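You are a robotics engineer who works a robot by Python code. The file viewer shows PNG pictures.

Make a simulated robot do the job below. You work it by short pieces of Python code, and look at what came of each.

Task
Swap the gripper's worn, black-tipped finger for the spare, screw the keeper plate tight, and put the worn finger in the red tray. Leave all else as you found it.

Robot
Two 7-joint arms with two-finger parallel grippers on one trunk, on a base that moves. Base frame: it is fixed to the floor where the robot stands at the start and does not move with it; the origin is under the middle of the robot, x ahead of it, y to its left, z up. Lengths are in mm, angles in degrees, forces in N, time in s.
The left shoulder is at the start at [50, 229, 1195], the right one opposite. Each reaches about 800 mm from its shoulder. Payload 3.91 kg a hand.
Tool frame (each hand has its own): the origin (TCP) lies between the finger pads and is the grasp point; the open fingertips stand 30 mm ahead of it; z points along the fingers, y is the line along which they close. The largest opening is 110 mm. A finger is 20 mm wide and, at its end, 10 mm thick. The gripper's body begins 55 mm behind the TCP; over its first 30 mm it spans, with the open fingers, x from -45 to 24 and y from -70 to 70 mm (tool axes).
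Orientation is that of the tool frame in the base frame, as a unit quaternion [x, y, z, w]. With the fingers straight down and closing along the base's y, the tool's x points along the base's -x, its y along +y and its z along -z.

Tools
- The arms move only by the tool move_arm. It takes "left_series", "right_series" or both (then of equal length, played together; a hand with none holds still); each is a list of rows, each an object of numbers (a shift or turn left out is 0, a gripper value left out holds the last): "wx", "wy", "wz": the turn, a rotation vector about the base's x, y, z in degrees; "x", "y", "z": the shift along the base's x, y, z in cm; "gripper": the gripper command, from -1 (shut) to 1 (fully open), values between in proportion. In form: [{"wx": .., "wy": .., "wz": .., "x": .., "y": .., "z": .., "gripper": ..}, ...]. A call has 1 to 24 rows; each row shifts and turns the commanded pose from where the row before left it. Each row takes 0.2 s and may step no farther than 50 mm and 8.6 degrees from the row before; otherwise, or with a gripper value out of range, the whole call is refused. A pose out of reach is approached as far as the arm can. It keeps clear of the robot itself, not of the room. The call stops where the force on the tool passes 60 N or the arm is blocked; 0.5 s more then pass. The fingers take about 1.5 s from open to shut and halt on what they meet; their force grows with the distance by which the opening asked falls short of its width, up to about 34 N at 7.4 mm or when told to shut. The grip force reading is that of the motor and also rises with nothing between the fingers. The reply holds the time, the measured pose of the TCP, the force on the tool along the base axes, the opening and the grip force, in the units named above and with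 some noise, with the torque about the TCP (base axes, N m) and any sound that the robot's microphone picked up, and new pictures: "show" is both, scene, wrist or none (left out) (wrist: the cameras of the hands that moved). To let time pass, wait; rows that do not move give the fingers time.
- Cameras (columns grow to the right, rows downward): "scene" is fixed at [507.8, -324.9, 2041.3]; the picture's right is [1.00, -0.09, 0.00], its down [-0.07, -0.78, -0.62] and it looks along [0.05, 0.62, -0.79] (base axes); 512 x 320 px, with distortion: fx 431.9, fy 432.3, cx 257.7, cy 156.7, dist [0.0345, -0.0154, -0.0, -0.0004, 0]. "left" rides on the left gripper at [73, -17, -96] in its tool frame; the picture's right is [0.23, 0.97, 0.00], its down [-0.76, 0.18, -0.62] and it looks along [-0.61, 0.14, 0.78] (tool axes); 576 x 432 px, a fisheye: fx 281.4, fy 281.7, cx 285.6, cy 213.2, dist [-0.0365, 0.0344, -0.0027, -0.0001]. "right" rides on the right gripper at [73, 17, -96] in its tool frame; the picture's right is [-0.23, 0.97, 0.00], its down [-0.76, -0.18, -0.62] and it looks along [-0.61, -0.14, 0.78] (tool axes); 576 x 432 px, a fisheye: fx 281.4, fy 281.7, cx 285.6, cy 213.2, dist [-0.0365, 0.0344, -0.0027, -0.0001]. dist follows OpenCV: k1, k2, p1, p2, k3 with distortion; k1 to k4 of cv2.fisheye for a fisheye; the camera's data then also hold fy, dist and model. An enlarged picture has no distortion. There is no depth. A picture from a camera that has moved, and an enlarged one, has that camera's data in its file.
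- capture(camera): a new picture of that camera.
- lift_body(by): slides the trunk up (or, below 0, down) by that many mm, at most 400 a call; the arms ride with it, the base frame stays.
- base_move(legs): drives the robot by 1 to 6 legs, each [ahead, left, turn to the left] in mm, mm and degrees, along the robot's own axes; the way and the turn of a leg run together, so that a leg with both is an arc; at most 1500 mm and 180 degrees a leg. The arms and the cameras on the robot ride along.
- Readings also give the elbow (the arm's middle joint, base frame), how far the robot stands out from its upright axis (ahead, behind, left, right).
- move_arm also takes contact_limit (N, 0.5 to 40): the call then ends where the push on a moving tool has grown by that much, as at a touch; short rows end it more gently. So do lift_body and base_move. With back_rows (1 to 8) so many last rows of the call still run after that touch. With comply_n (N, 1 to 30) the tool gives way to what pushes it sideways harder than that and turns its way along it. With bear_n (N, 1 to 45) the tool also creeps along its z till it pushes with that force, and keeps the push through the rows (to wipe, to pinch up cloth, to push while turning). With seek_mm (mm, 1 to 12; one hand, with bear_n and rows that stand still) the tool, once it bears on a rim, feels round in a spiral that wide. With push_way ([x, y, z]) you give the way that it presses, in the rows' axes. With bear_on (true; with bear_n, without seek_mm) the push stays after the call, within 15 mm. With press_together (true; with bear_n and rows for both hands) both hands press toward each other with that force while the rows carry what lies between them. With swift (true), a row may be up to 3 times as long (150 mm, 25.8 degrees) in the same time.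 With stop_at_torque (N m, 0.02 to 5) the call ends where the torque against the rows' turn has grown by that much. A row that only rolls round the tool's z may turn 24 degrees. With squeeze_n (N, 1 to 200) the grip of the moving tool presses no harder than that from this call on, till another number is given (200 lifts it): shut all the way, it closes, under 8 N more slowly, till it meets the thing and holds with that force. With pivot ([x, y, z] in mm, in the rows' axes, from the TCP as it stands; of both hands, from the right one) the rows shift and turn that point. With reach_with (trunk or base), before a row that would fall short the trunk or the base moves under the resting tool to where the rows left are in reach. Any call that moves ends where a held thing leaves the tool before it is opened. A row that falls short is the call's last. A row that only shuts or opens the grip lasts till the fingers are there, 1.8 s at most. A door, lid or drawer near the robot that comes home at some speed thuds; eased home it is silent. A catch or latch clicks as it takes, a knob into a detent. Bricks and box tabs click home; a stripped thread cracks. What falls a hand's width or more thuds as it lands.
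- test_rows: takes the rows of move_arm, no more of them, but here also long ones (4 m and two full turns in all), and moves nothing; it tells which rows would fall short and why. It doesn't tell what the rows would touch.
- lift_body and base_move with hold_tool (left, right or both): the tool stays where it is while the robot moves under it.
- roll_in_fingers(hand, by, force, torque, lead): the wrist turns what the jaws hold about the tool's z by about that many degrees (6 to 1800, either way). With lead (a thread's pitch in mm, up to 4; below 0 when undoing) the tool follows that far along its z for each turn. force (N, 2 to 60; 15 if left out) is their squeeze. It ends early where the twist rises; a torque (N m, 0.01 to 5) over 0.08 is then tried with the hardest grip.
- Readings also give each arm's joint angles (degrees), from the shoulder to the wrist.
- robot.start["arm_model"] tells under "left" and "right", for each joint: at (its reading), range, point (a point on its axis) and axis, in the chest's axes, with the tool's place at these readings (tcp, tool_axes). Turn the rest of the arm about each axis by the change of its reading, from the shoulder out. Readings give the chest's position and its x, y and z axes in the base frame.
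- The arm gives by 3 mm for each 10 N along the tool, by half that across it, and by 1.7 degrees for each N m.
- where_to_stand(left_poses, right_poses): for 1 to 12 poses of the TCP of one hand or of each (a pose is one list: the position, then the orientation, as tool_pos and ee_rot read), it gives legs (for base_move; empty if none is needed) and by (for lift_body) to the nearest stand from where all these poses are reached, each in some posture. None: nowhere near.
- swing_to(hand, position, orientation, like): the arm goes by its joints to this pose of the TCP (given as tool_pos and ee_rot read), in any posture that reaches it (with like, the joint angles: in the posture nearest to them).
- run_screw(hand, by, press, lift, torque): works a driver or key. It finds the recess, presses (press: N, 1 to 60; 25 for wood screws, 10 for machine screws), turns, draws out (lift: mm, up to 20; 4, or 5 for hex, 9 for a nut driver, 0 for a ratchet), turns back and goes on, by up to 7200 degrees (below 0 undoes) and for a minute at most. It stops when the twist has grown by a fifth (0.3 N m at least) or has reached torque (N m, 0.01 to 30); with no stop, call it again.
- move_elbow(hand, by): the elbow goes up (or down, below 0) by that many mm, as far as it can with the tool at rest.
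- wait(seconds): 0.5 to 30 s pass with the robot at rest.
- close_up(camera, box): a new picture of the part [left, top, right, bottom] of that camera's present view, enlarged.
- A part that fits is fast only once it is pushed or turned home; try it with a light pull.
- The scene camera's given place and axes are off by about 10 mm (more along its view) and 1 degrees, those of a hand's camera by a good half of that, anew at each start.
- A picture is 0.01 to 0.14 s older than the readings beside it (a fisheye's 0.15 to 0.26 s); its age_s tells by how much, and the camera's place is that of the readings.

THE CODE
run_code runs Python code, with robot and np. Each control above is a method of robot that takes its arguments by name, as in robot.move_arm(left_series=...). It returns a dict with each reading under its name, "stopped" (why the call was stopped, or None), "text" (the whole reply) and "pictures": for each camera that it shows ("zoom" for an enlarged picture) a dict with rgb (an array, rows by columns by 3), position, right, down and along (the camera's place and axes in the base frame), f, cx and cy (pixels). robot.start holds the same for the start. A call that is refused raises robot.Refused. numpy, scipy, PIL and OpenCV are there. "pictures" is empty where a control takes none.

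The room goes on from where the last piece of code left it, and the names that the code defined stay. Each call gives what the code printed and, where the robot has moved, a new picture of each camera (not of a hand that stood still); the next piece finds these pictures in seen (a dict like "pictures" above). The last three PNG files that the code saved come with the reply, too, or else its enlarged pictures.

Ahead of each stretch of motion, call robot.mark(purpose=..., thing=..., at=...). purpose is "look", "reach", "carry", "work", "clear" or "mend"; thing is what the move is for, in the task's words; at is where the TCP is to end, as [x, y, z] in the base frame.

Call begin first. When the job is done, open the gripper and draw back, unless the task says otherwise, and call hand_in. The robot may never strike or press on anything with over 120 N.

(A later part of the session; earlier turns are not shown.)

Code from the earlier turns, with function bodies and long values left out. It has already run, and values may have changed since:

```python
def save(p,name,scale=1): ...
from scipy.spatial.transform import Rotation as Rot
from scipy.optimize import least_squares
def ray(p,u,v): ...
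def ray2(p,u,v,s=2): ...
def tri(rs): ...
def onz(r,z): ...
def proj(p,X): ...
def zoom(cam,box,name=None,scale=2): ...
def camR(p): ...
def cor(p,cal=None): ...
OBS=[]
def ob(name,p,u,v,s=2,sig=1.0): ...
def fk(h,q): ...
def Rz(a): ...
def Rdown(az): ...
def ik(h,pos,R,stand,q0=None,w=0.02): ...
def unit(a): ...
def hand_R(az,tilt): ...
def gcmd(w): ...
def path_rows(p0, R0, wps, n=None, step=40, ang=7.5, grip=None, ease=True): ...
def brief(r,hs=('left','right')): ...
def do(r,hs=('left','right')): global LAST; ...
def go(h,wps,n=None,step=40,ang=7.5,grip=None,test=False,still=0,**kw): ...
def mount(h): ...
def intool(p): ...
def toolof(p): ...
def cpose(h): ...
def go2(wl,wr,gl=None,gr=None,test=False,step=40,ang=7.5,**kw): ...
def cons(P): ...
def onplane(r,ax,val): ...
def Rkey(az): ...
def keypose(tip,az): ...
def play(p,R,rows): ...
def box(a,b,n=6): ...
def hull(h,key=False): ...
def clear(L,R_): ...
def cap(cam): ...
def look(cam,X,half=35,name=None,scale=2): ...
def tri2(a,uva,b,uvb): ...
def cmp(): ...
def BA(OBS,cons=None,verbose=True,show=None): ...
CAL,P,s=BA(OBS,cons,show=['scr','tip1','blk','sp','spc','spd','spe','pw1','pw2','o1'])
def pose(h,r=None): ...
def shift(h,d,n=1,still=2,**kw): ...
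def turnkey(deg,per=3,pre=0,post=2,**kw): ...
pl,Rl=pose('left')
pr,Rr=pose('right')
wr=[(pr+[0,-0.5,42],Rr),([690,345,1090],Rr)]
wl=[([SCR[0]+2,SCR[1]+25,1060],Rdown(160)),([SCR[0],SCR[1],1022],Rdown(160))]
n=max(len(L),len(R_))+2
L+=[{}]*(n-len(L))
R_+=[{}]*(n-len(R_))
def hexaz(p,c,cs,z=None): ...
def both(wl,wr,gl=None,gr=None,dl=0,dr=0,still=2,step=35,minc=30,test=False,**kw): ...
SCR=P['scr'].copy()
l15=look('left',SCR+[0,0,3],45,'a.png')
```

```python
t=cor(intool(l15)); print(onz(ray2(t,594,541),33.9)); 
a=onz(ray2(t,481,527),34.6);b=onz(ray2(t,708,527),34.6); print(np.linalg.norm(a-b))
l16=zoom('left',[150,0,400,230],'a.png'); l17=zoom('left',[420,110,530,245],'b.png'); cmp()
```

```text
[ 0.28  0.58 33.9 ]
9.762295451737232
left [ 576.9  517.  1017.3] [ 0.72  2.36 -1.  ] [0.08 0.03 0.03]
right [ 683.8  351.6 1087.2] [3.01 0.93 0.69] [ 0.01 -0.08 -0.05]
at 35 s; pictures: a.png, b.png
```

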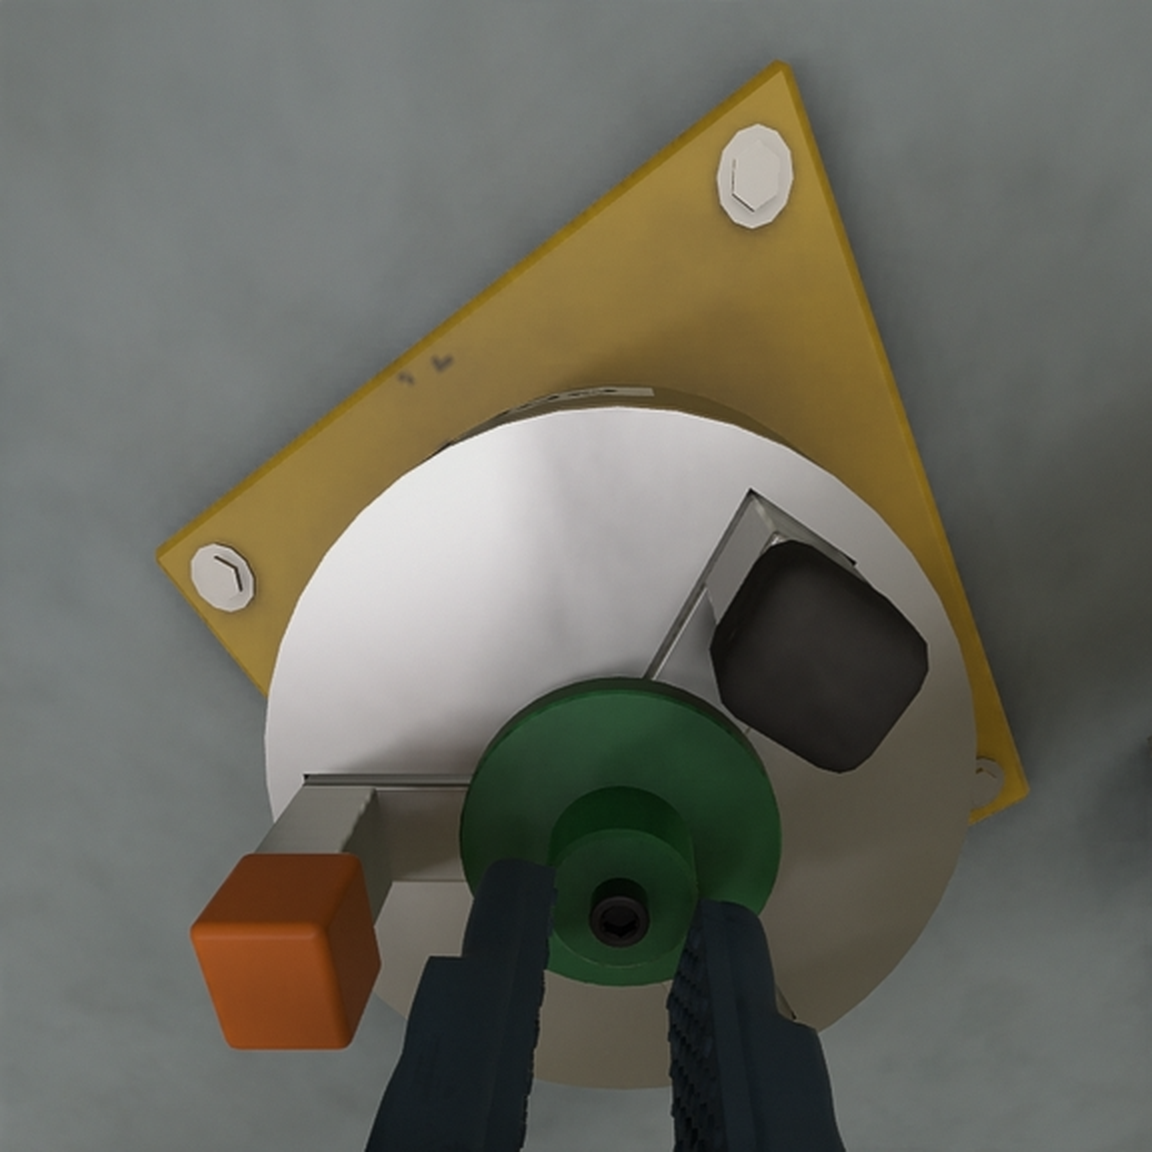

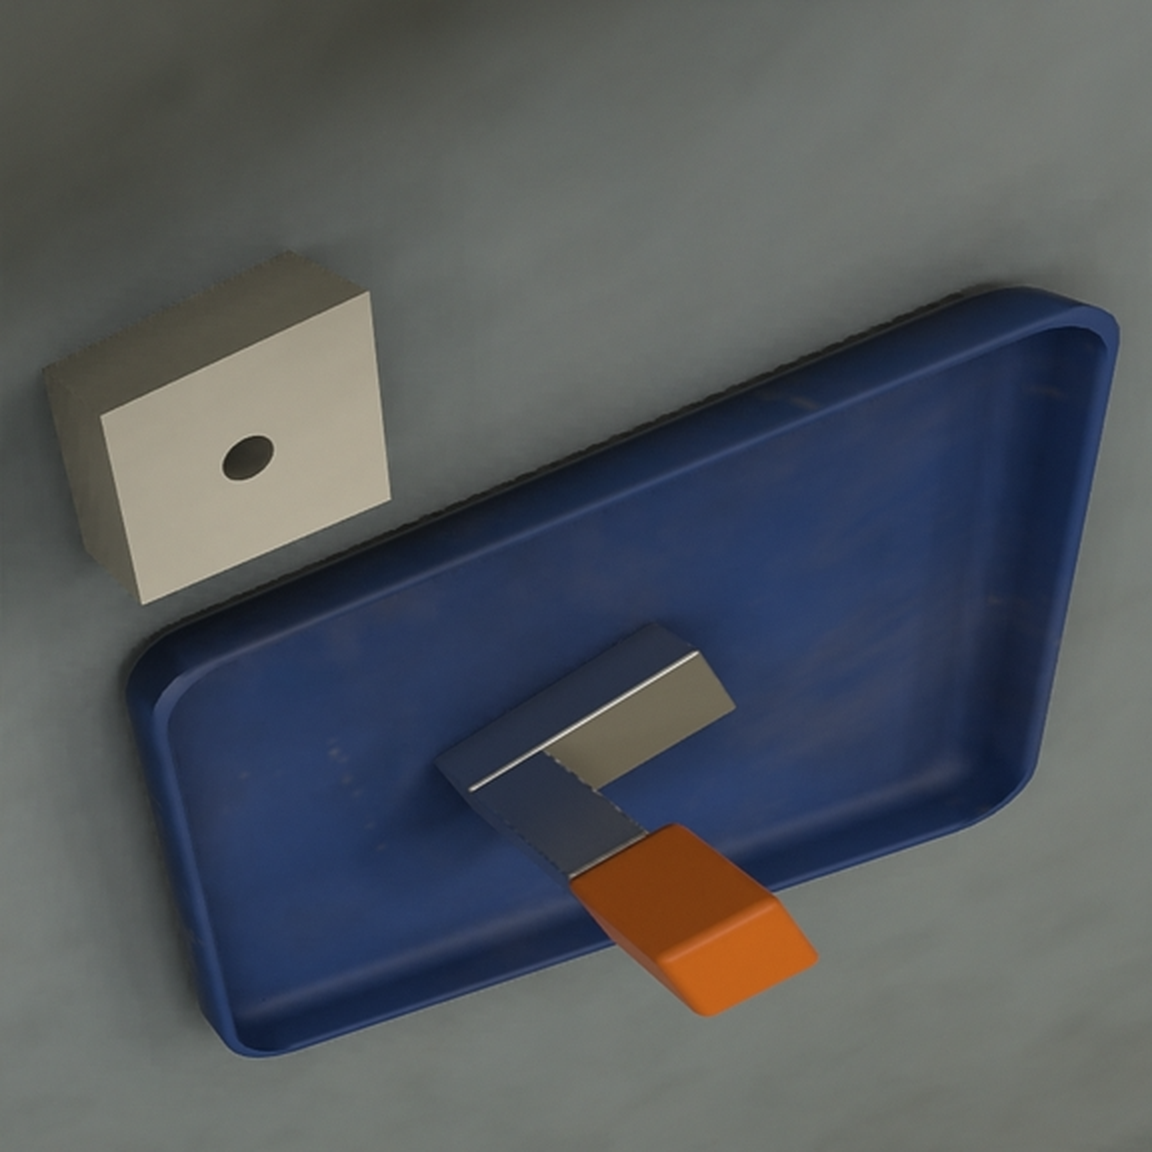

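```python
def pnp(obs,verbose=True):
    # obs: (name or xyz, picture, u, v) in doubled pixels; gives the true tool pose
    p0=obs[0][1]; h=p0['cam']; t0,R0=toolof(p0)
    X=np.array([P[o[0]] if isinstance(o[0],str) else o[0] for o in obs]); rs=[ray2(cor(intool(o[1])),o[2],o[3]) for o in obs]
    o=rs[0][0]; D=np.array([r[1] for r in rs]); W=np.array([min(ob_[1]['f'],1200) for ob_ in obs])
    def f(x):
        R=Rot.from_rotvec(np.radians(x[:3])).as_matrix()@R0; c=(X-t0-x[3:])@R-o; c/=np.linalg.norm(c,axis=1)[:,None]
        return np.concatenate([((c-D)*W[:,None]).ravel(),x[:3]/.1,x[3:]/2])
    s=least_squares(f,np.zeros(6)); t=t0+s.x[3:]; R=Rot.from_rotvec(np.radians(s.x[:3])).as_matrix()@R0
    if verbose: print('pnp',h,t,'d',s.x,'res',np.linalg.norm(s.fun[:-6].reshape(-1,3),axis=1),'vs reading',t-pose(h)[0])
    return t,R
ob_=[('b1',l16,756,175),('b2',l16,221,578),('m2',l16,441,363),('pw1',l16,750,488),('pw2',l16,856,563),('pa1',l16,303,774),('pb2',l16,796,1018),('o1',l16,269,988),('blk',l17,248,458),('bc1',l17,101,415),('bc2',l17,369,291),('bc3',l17,391,499),('bc4',l17,141,605),('spd',l17,699,652),('spe',l17,736,707),('spc',l17,470,791),('sp',l17,740,959)]
for o in ob_: ob(*o,sig=1.5 if o[0] in('sp','o1') else 1)
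CAL,P,s=BA(OBS,cons,show=['scr','blk','sp','spc','spd','spe','pw1','pw2','o1']); SCR=P['scr'].copy()
t,R=pnp(ob_+[(SCR+[0,0,.25],l15,594,541)]); print(SCR-t)
```

```text
cost 38.82804974254078
scene [-0.09 -0.46  0.35 -4.28  3.38 -4.75] [0.1  0.1  0.1  2.61 2.59 2.67]
left [ 0.37 -0.14  0.09  3.3  -1.92 -0.68] [0.12 0.09 0.08 0.28 0.33 0.49]
right [ 0.31 -0.05 -0.7   4.29  3.35  0.17] [0.12 0.1  0.08 0.33 0.34 0.34]
blk [624.31 691.15 871.62] [0.64 0.6  0.6 ]
o1 [ 570.72  470.53 1002.91] [0.57 0.56 0.63]
pw1 [524.94 546.58 947.51] [0.47 0.44 0.56]
pw2 [537.36 562.94 947.5 ] [0.48 0.45 0.57]
scr [577.44 519.55 983.04] [0.49 0.46 0.53]
sp [706.46 772.29 917.14] [1.02 1.06 0.98]
spc [705.48 759.89 865.94] [0.86 0.87 0.85]
spd [677.13 789.48 865.9 ] [0.79 0.85 0.83]
spe [690.84 802.52 865.92] [0.83 0.9  0.84]
worst [('spc', 32, 1.8), ('b4', 126, 1.5), ('scr', 14, 1.2), ('TLe', 70, 1.2)]
pnp left [ 577.91  518.88 1016.83] d [ 0.04 -0.03 -0.02  0.29 -0.47  0.53] res [0.15 0.52 0.43 0.66 0.48 0.29 0.31 1.14 0.15 0.27 0.16 0.13 0.17 0.34
 0.11 0.42 0.51 1.08] vs reading [ 1.01  1.88 -0.47]
[ -0.47   0.66 -33.78]
at 35 s; pictures: none, as the robot has not moved
```

```python
r=shift('left',[-0.47,0.66,-8.8],3,still=1,contact_limit=4)
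l18=look('left',SCR+[0,0,0],45,'a.png')
robot.mark(purpose='work',thing='keeper plate screw',at=[float(SCR[0]),float(SCR[1]),1016])
r=do(robot.roll_in_fingers(hand='left',by=-360,force=15,lead=-1),('left',))
l19=look('left',SCR+[0,0,0],45,'b.png'); r15=look('right',SCR+[0,0,5],30,'c.png')
```

```text
t 36.4 stopped None
left [ 577.3  518.6 1009.6] az 159.96 z [-0.002, 0.0003, -1.0] F [-0.2, -0.1, 0.2] M [0.0, -0.01, 0.02] w 20.6 g 0.0 q [90.0, 18.0, -90.0, 93.0, 90.0, -91.0, 43.0]
  > left joints allow a turn about the tool's z of: [210.0, -130.0]
chest [146.2, 405.6, 1195.1]
t 53.5 stopped None
left [ 577.2  518.3 1011.6] az 160.55 z [0.0023, 0.0016, -1.0] F [0.8, 0.7, -0.9] M [0.02, -0.01, -0.01] w 15.7 g 0.0 q [80.0, 17.0, -77.0, 94.0, 81.0, -101.0, 43.0]
  > left_mean force: [-0.11, -0.35, -1.17]
  > right_mean force: [-0.2, 0.23, -0.25]
  > fingers rolled: -360.0
  > strokes: 4
chest [146.1, 405.6, 1195.3]
at 54 s; pictures: scene, left, a.png, b.png, c.png
```

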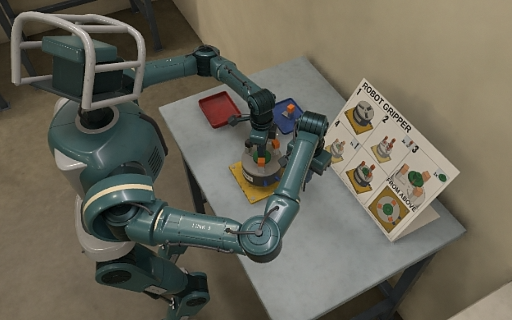

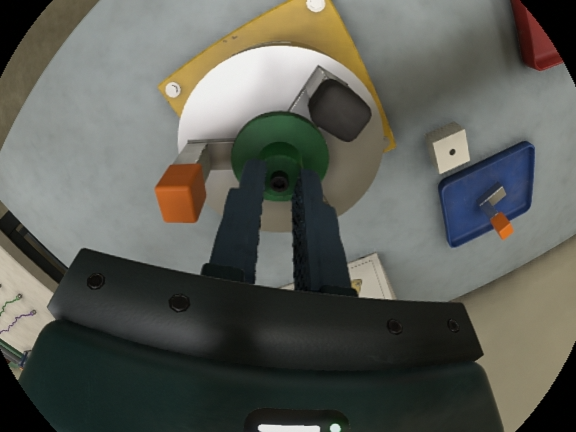

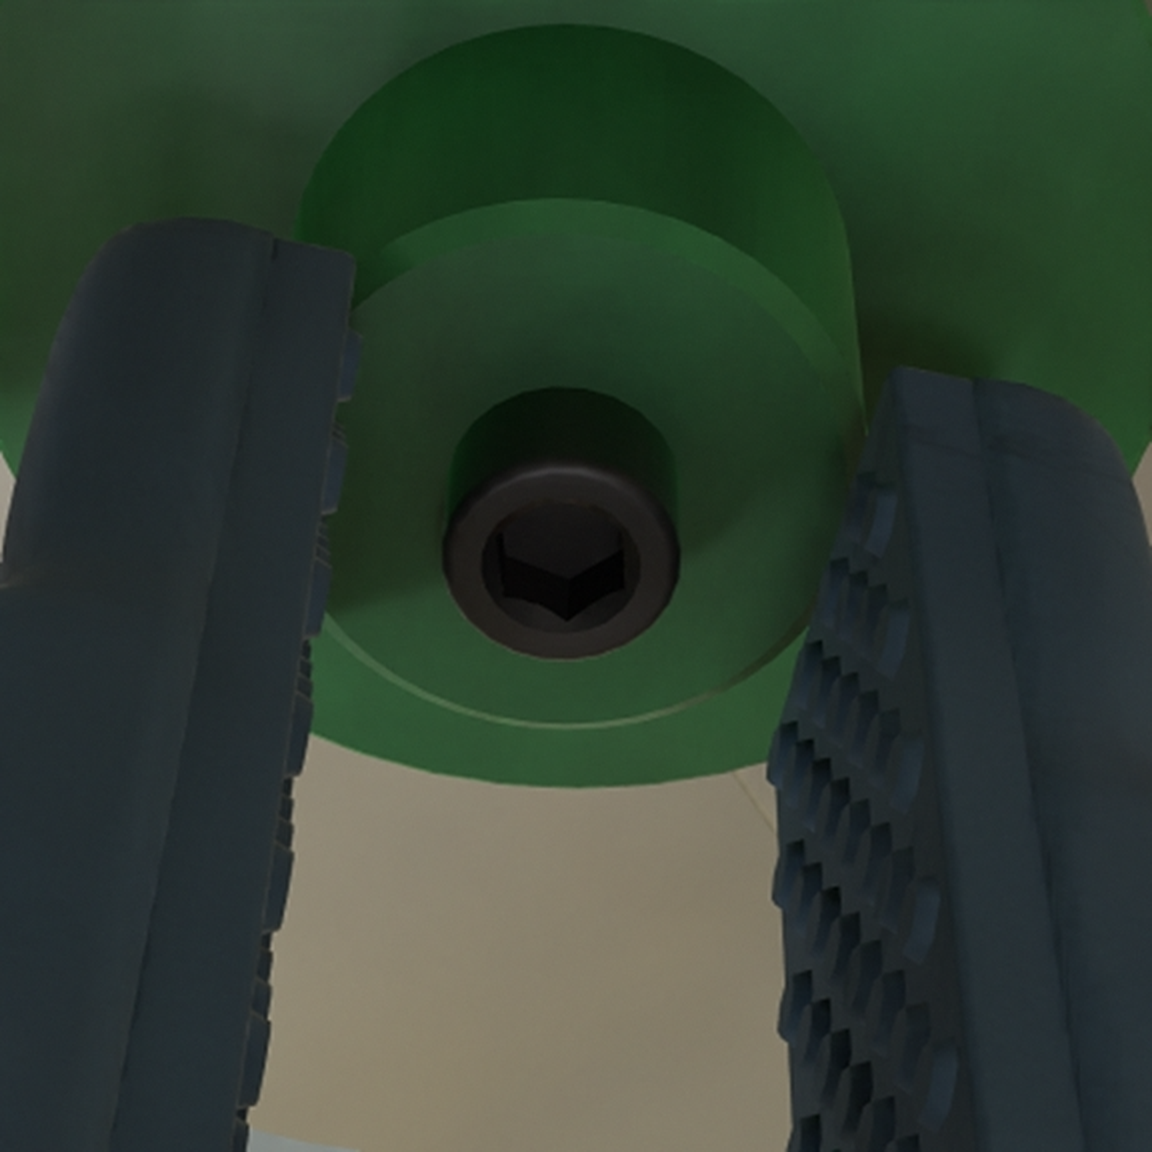

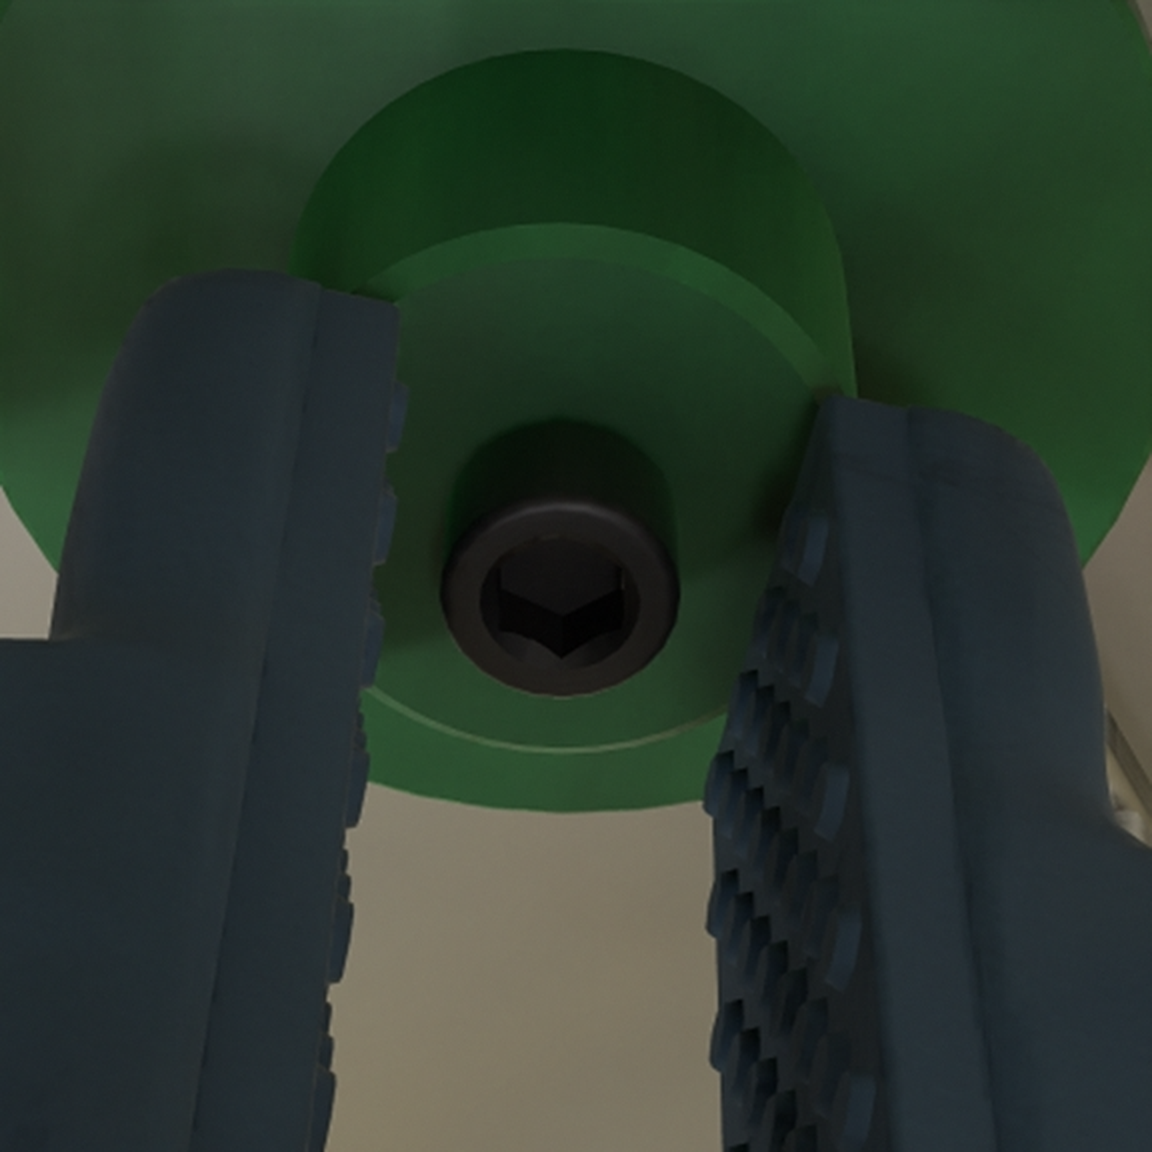

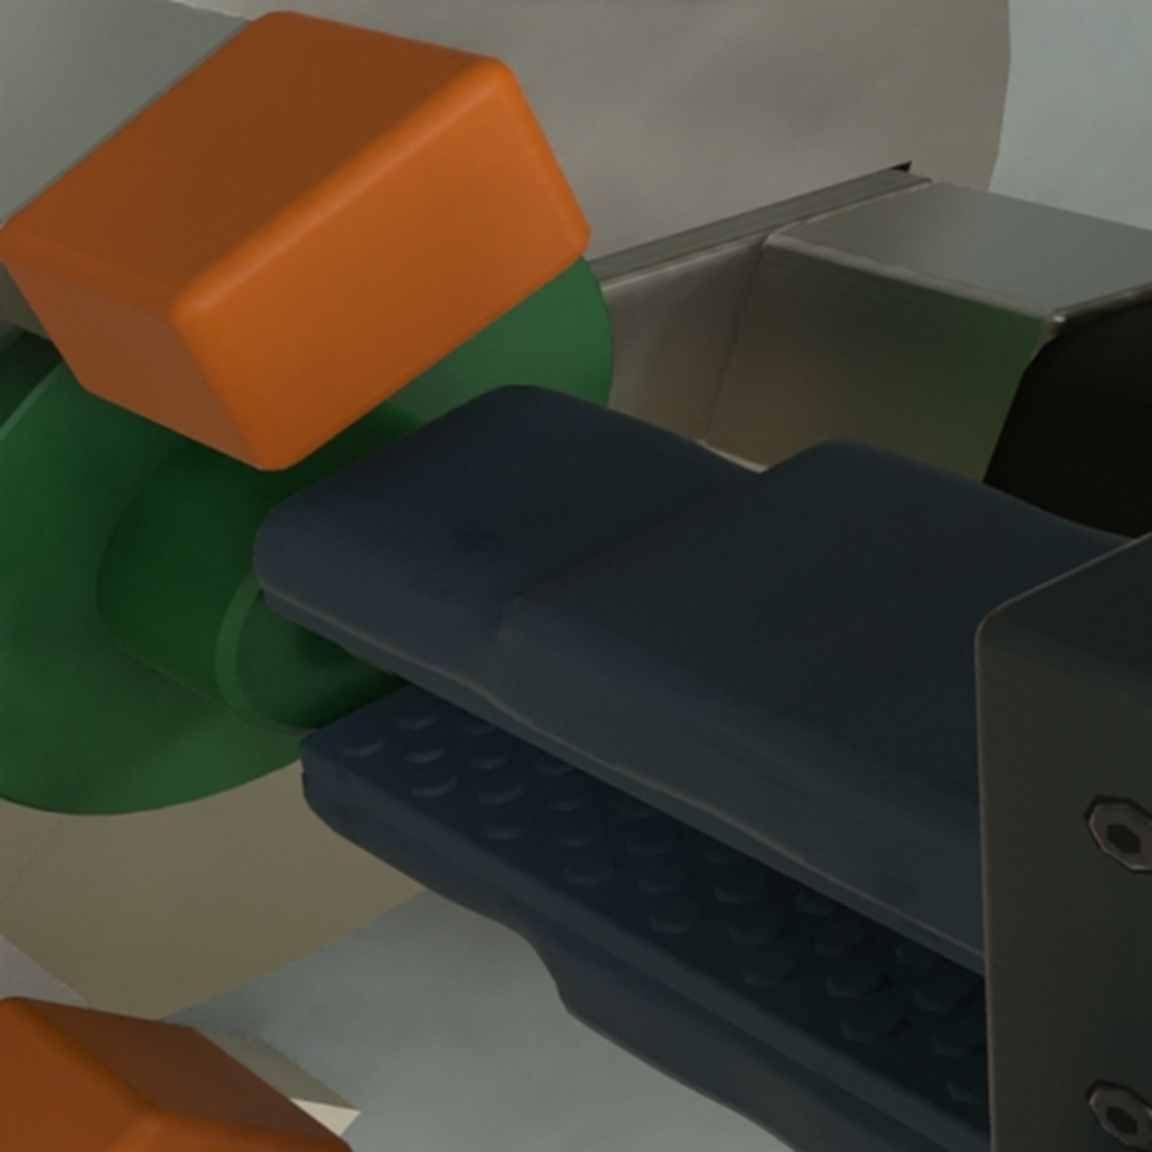

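```python
def headz(p,uv):
    # head top height from the left camera, using the screw's known axis via the boss-independent tool frame
    return onplane(ray2(cor(intool(p)),*uv),0,0)
print(headz(l18,(561,566)),headz(l19,(560,601)))
for p,a,b in [(l15,(481,527),(708,527)),(l18,(443,552),(680,552)),(l19,(441,590),(680,590))]:
    t=cor(intool(p)); ra,rb=ray2(t,*a),ray2(t,*b); dist=9.8/np.linalg.norm(ra[1]-rb[1]); print(ra[0]+dist*unit(ra[1]+rb[1]))
l20=zoom('left',[150,0,400,230],'a.png'); cmp()
```

```text
[ 0.   -0.62 25.7 ] [ 0.   -0.17 26.15]
[ 0.26  0.57 35.08]
[-0.45 -0.54 27.5 ]
[ 0.42 -0.23 26.32]
left [ 577.2  518.3 1011.6] [-0.01  0.81 -1.43] [0.09 0.06 0.22]
right [ 683.8  351.8 1087.2] [3.   0.99 0.71] [ 0.01 -0.09 -0.01]
at 54 s; pictures: a.png
```

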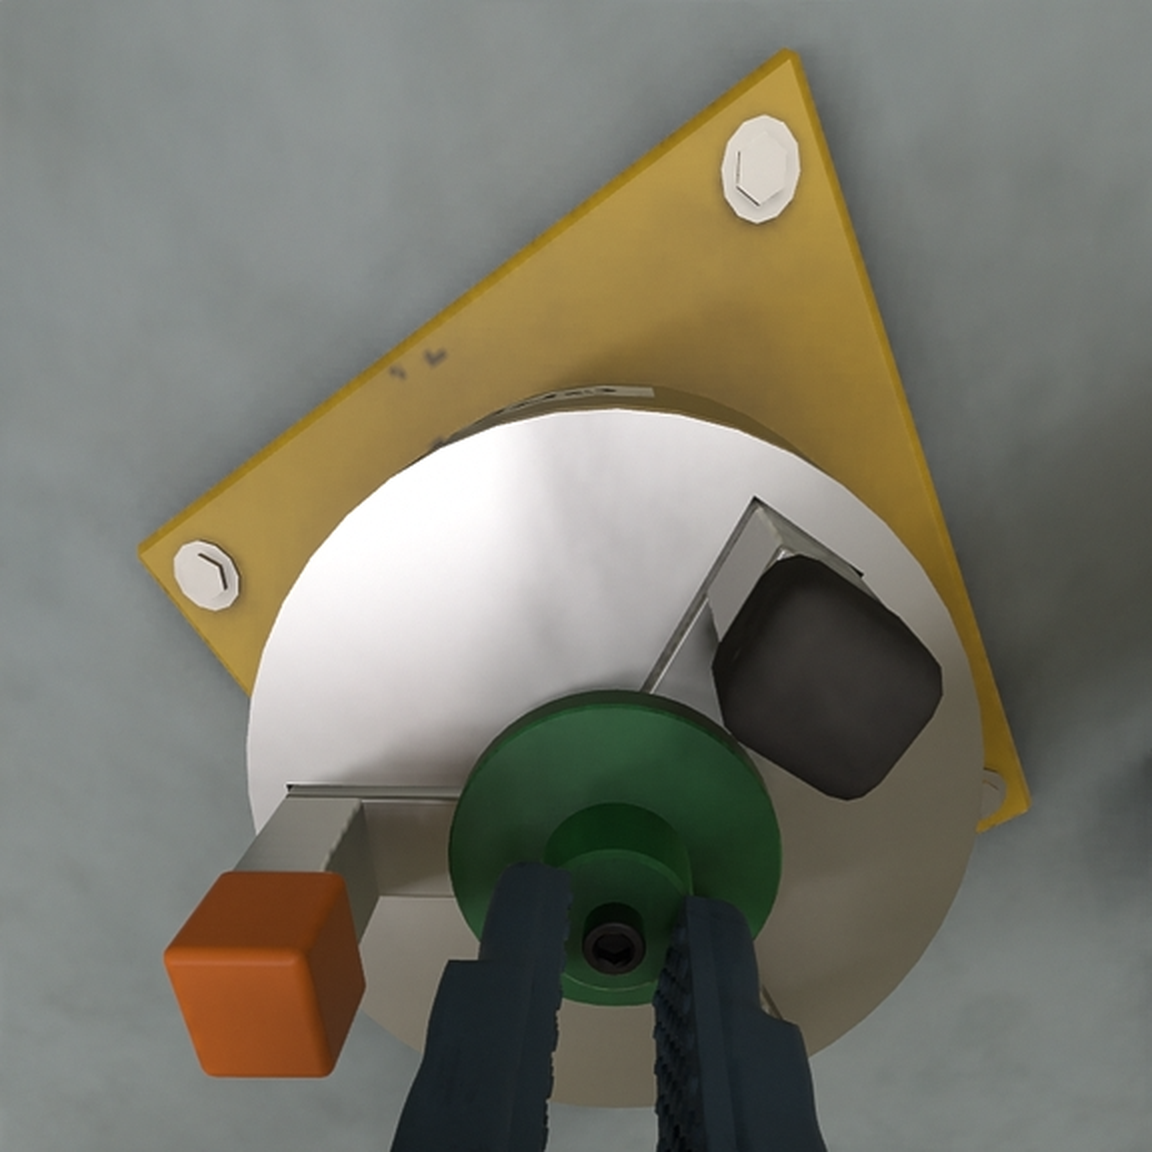

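```python
t,R=pnp([('b1',l20,761,168),('b2',l20,205,576),('m2',l20,435,356),('pw1',l20,754,495),('pw2',l20,864,574),('pa1',l20,285,785),('o1',l20,249,1015)])
print(SCR+[0,0,1.25]-t)
dz=float(np.clip((SCR[2]+1.25+23.7)-t[2],-2.5,0)); print(dz)
r=shift('left',[0,0,dz],1,still=0)
r=do(robot.roll_in_fingers(hand='left',by=-1800,force=20,lead=-1),('left',))
l19=look('left',SCR+[0,0,0],45,'b.png'); r15=look('right',SCR+[0,0,5],30,'c.png')
```

```text
pnp left [ 578.14  519.65 1009.81] d [ 0.   -0.02 -0.03  0.94  0.54 -0.35] res [0.45 0.39 0.67 0.54 0.2  0.82 0.56] vs reading [ 0.94  1.35 -1.79]
[ -0.69  -0.11 -25.52]
-1.8220070720526564
t 54.1 stopped None
left [ 577.2  518.7 1008. ] az 160.55 z [0.0023, 0.0016, -1.0] F [0.2, 0.4, 0.3] M [-0.01, -0.02, -0.01] w 15.7 g 0.1 q [80.0, 17.0, -77.0, 93.0, 81.0, -101.0, 43.0]
  > left joints allow a turn about the tool's z of: [210.0, -130.0]
chest [146.2, 405.6, 1195.2]
t 102.7 stopped it has come off its thread and is still held
left [ 578.5  519.9 1016. ] az 272.27 z [-0.0016, 0.007, -1.0] F [0.3, 0.9, 1.2] M [0.01, 0.03, 0.02] w 8.4 g 23.1 q [71.0, 13.0, -64.0, 93.0, 71.0, -112.0, 152.0]
  > fingers rolled: -1370.0
  > strokes: 9
chest [146.2, 405.9, 1195.0]
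at 103 s; pictures: scene, left, b.png, c.png
```

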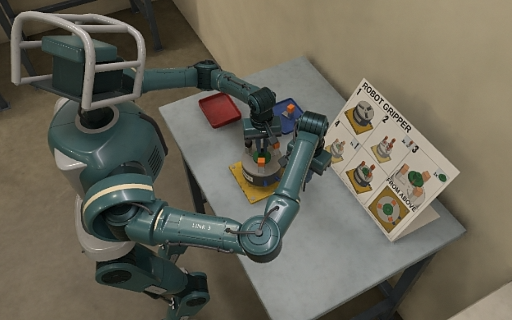

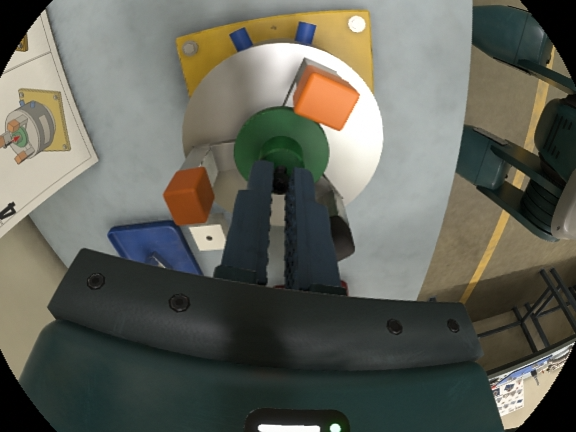

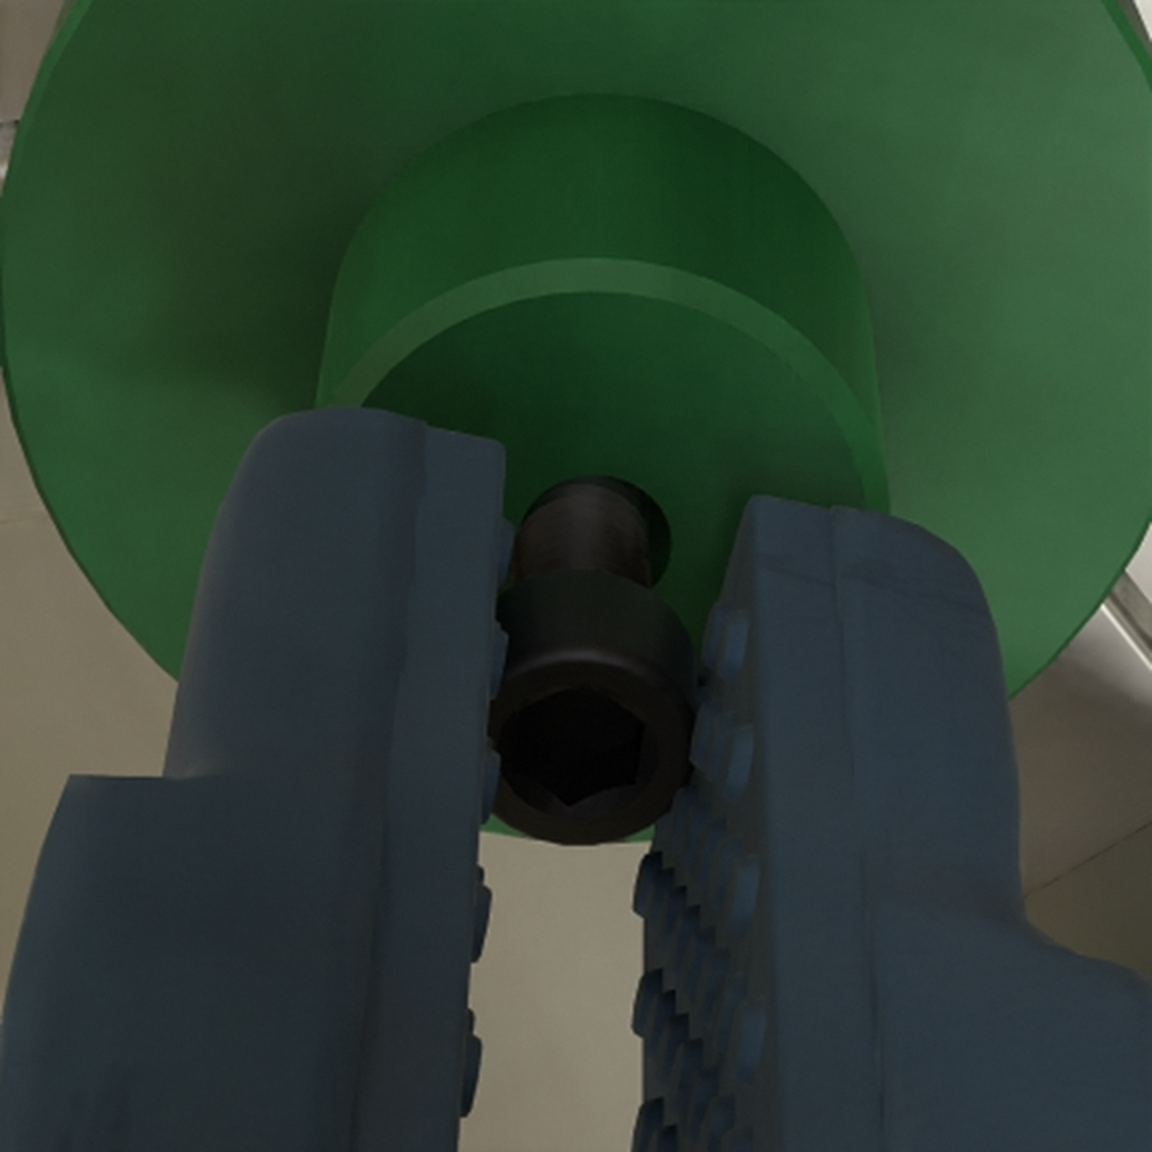

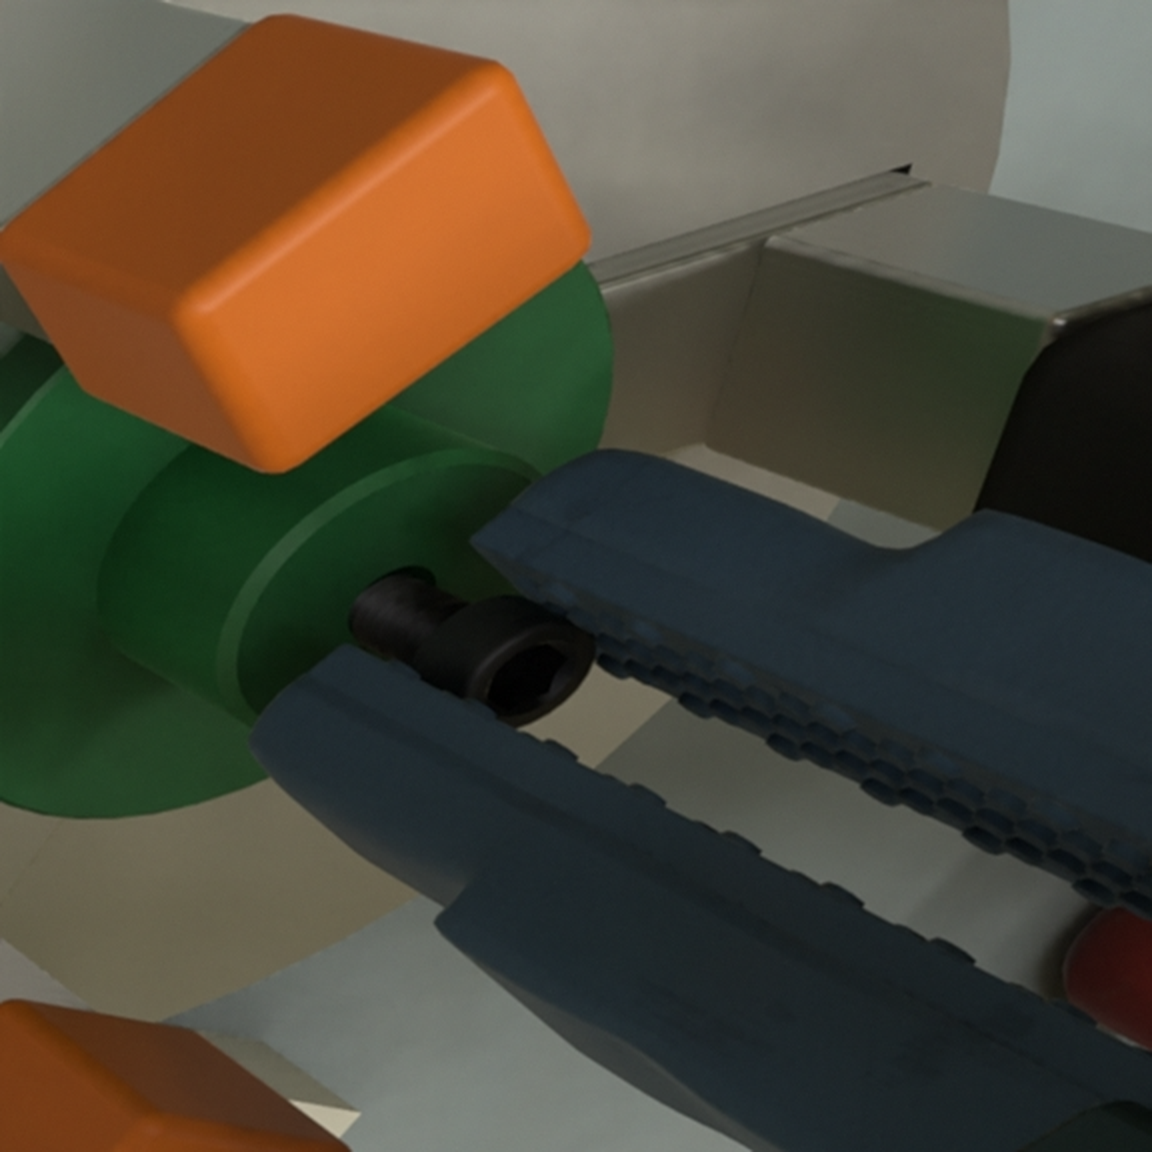

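```python
BLK=P['blk'].copy(); pl,Rl=pose('left')
robot.mark(purpose='carry',thing='keeper plate screw',at=(BLK+[0,0,47]).tolist())
def run(h,rows,minc=25,**kw):
    t=robot.test_rows(**{h+'_series':rows})['text']; z=[{}]*len(rows); c=clear(rows,z) if h=='left' else clear(z,rows)
    print(len(rows),min(c),t)
    assert 'every row' in t and min(c)>=minc
    return do(robot.move_arm(**{h+'_series':rows},**kw),(h,))
up=[dict(z=0.6),dict(z=1.2),dict(z=1.4),dict(z=1.4)]
rows=up+path_rows(pl+[0,0,46],Rl,[([600,610,1056],Rdown(235)),(BLK+[-2,-8,125],Rdown(190)),(BLK+[0,0,74],Rdown(180))],step=30)+[{}]*2
r=run('left',rows)
l21=look('left',BLK+[0,0,15],60,'a.png'); s1=look('scene',BLK+[0,0,20],22,'b.png')
```

```text
19 15 every row is in reach
Traceback (most recent call last):
  File "code46", line 11, in <module>
    r=run('left',rows)
  File "code46", line 7, in run
    assert 'every row' in t and min(c)>=minc
           ^^^^^^^^^^^^^^^^^^^^^^^^^^^^^^^^^
AssertionError
at 103 s; pictures: scene
```

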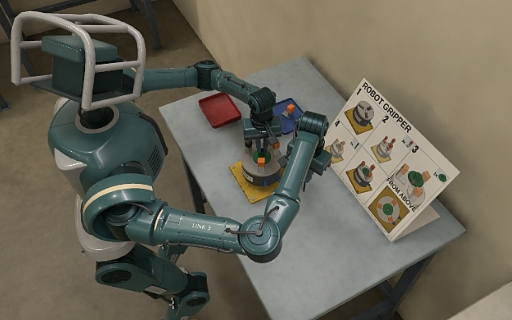

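```python
up=[dict(z=0.6),dict(z=1.2,wz=-7),dict(z=1.4,wz=-8),dict(z=1.4,wz=-8)]
p1,R1=play(pl,Rl,up)[-1]
rows=up+path_rows(p1,R1,[([600,610,1056],Rdown(220)),(BLK+[-2,-8,125],Rdown(188)),(BLK+[0,0,74],Rdown(180))],step=30)+[{}]*2
print(clear(rows,[{}]*len(rows)))
r=run('left',rows,minc=18)
l21=look('left',BLK+[0,0,15],60,'a.png'); s1=look('scene',BLK+[0,0,20],22,'b.png')
```

```text
[15, 21, 30, 40, 62, 79, 97, 117, 132, 149, 168, 189, 203, 216, 216, 216]
16 15 every row is in reach
Traceback (most recent call last):
  File "code47", line 6, in <module>
    r=run('left',rows,minc=18)
  File "code46", line 7, in run
    assert 'every row' in t and min(c)>=minc
           ^^^^^^^^^^^^^^^^^^^^^^^^^^^^^^^^^
AssertionError
at 103 s; pictures: scene
```

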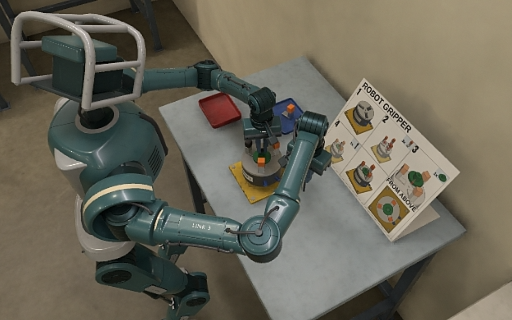

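```python
r=run('left',rows,minc=12)
l21=look('left',BLK+[0,0,15],60,'a.png'); s1=look('scene',BLK+[0,0,20],22,'b.png')
```

```text
16 15 every row is in reach
t 106.2 stopped None
left [624.5 690.3 946.5] az 180.11 z [0.006, 0.0, -1.0] F [0.2, 0.3, -0.5] M [-0.01, -0.01, -0.06] w 8.4 g 23.2 q [78.0, 35.0, -82.0, 83.0, 80.0, -89.0, 36.0]
  > left_mean force: [0.16, -0.15, -0.43]
  > right_mean force: [0.11, -0.43, 0.03]
  > left joints allow a turn about the tool's z of: [200.0, -140.0]
chest [145.7, 405.1, 1196.1]
at 106 s; pictures: scene, left, a.png, b.png
```

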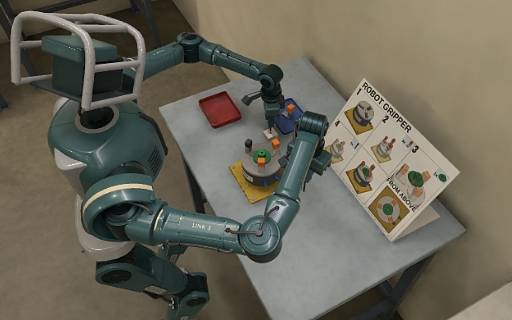

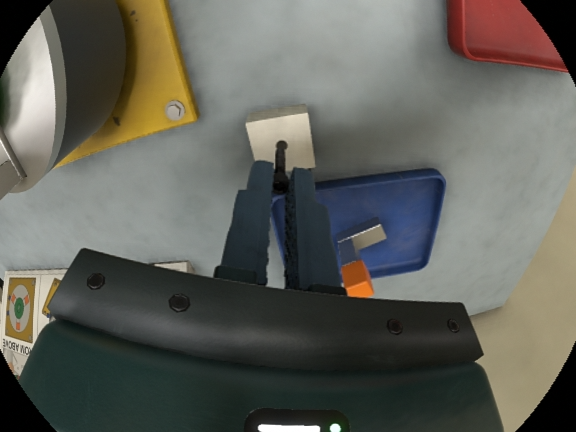

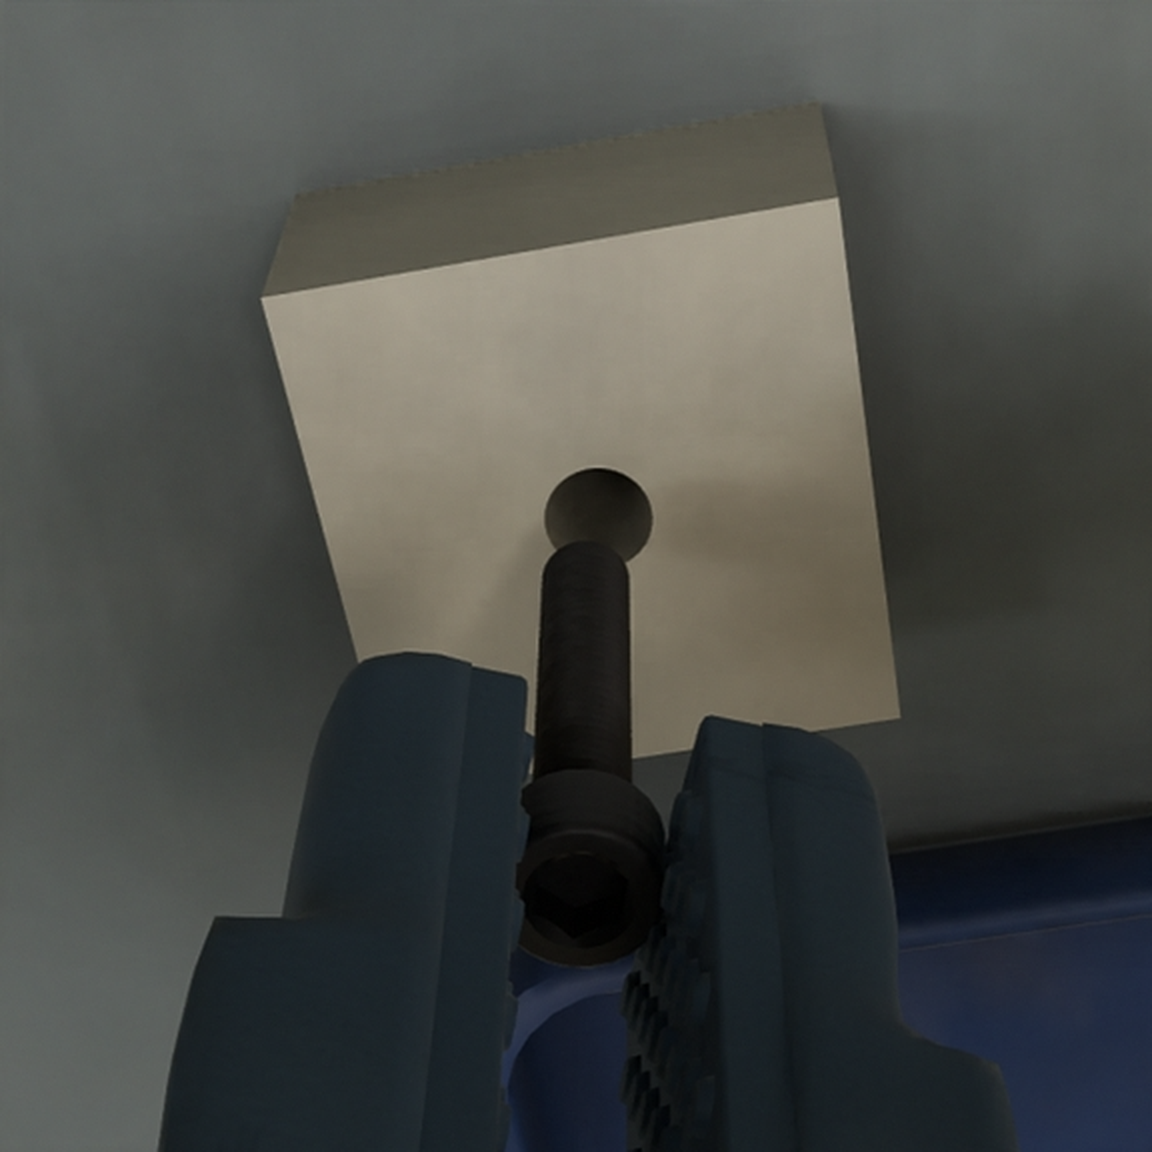

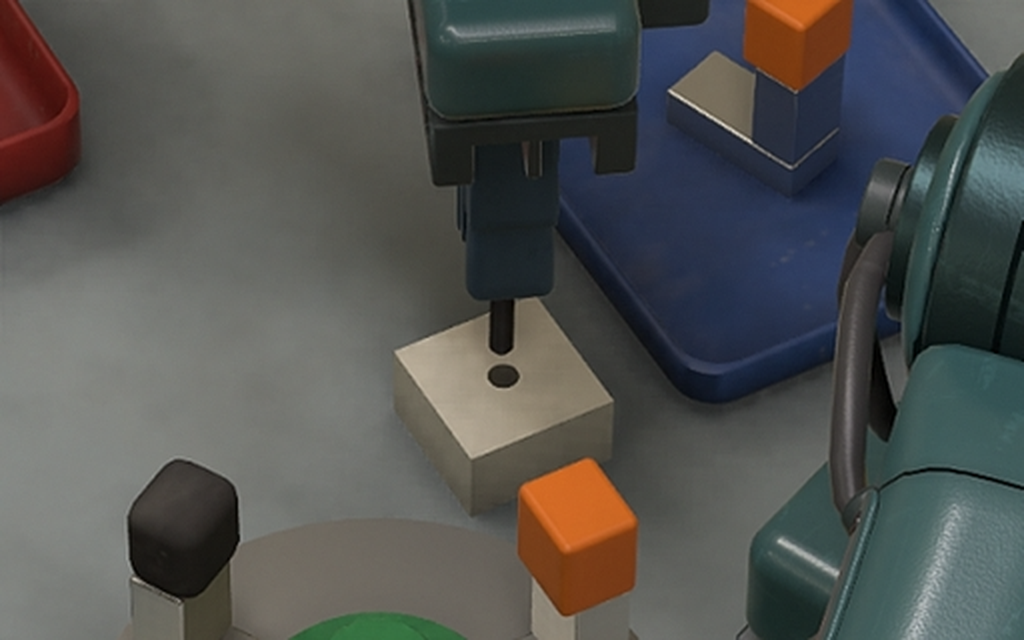

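```python
S_,e1=tri2(l21,(598,519),s1,(503,376)); T_,e2=tri2(l21,(586,578),s1,(501,346)); d=T_-S_; print(S_,d,e1,e2)
t=cor(intool(l21)); print(onz(ray2(t,586,578),63.5),onz(ray2(t,578,900),22.7))
print(np.linalg.norm(onz(ray2(cor(l21),544,519),871.6)-onz(ray2(cor(l21),653,519),871.6)))
tt,R=pnp([('blk',l21,598,519),('bc1',l21,262,297),('bc2',l21,837,197),('bc3',l21,900,718)])
```

```text
[624.25 691.79 871.23] [-0.86 -0.85 12.07] [0.22, 0.22] [0.07, 0.07]
[ 0.57 -0.37 63.5 ] [ 0.59 -0.19 22.7 ]
7.967561126876241
pnp left [624.27 690.91 945.84] d [-0.    0.01 -0.01  0.41 -0.53 -0.7 ] res [0.75 0.14 0.64 0.14] vs reading [-0.23  0.61 -0.66]
at 106 s; pictures: none, as the robot has not moved
```

```python
rows=[dict(x=0.11,y=0.085,z=-0.4,wy=0.3),dict(z=-0.4),dict(z=-0.3),dict(z=-0.25),dict(z=-0.25)]+[dict(z=-0.3)]*3+[dict(z=-0.1)]*13
r=do(robot.move_arm(left_series=rows,contact_limit=3),('left',))
l21=look('left',BLK+[0,0,15],60,'a.png'); s1=look('scene',BLK+[0,0,20],22,'b.png')
```

```text
t 110.4 stopped stopped in row 18 (left hand): the force on the tool changed by as much as was asked; the commanded pose now lies on the row's line, as far along as the tool got
left [625.3 690.8 912.9] az 180.11 z [-0.002, -0.0, -1.0] F [-0.9, -0.6, 0.5] M [0.04, 0.0, -0.02] w 8.4 g 23.4 q [75.0, 34.0, -83.0, 81.0, 78.0, -86.0, 35.0]
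  > left joints allow a turn about the tool's z of: [200.0, -140.0]
chest [145.6, 405.1, 1196.0]
at 110 s; pictures: scene, left, a.png, b.png
```

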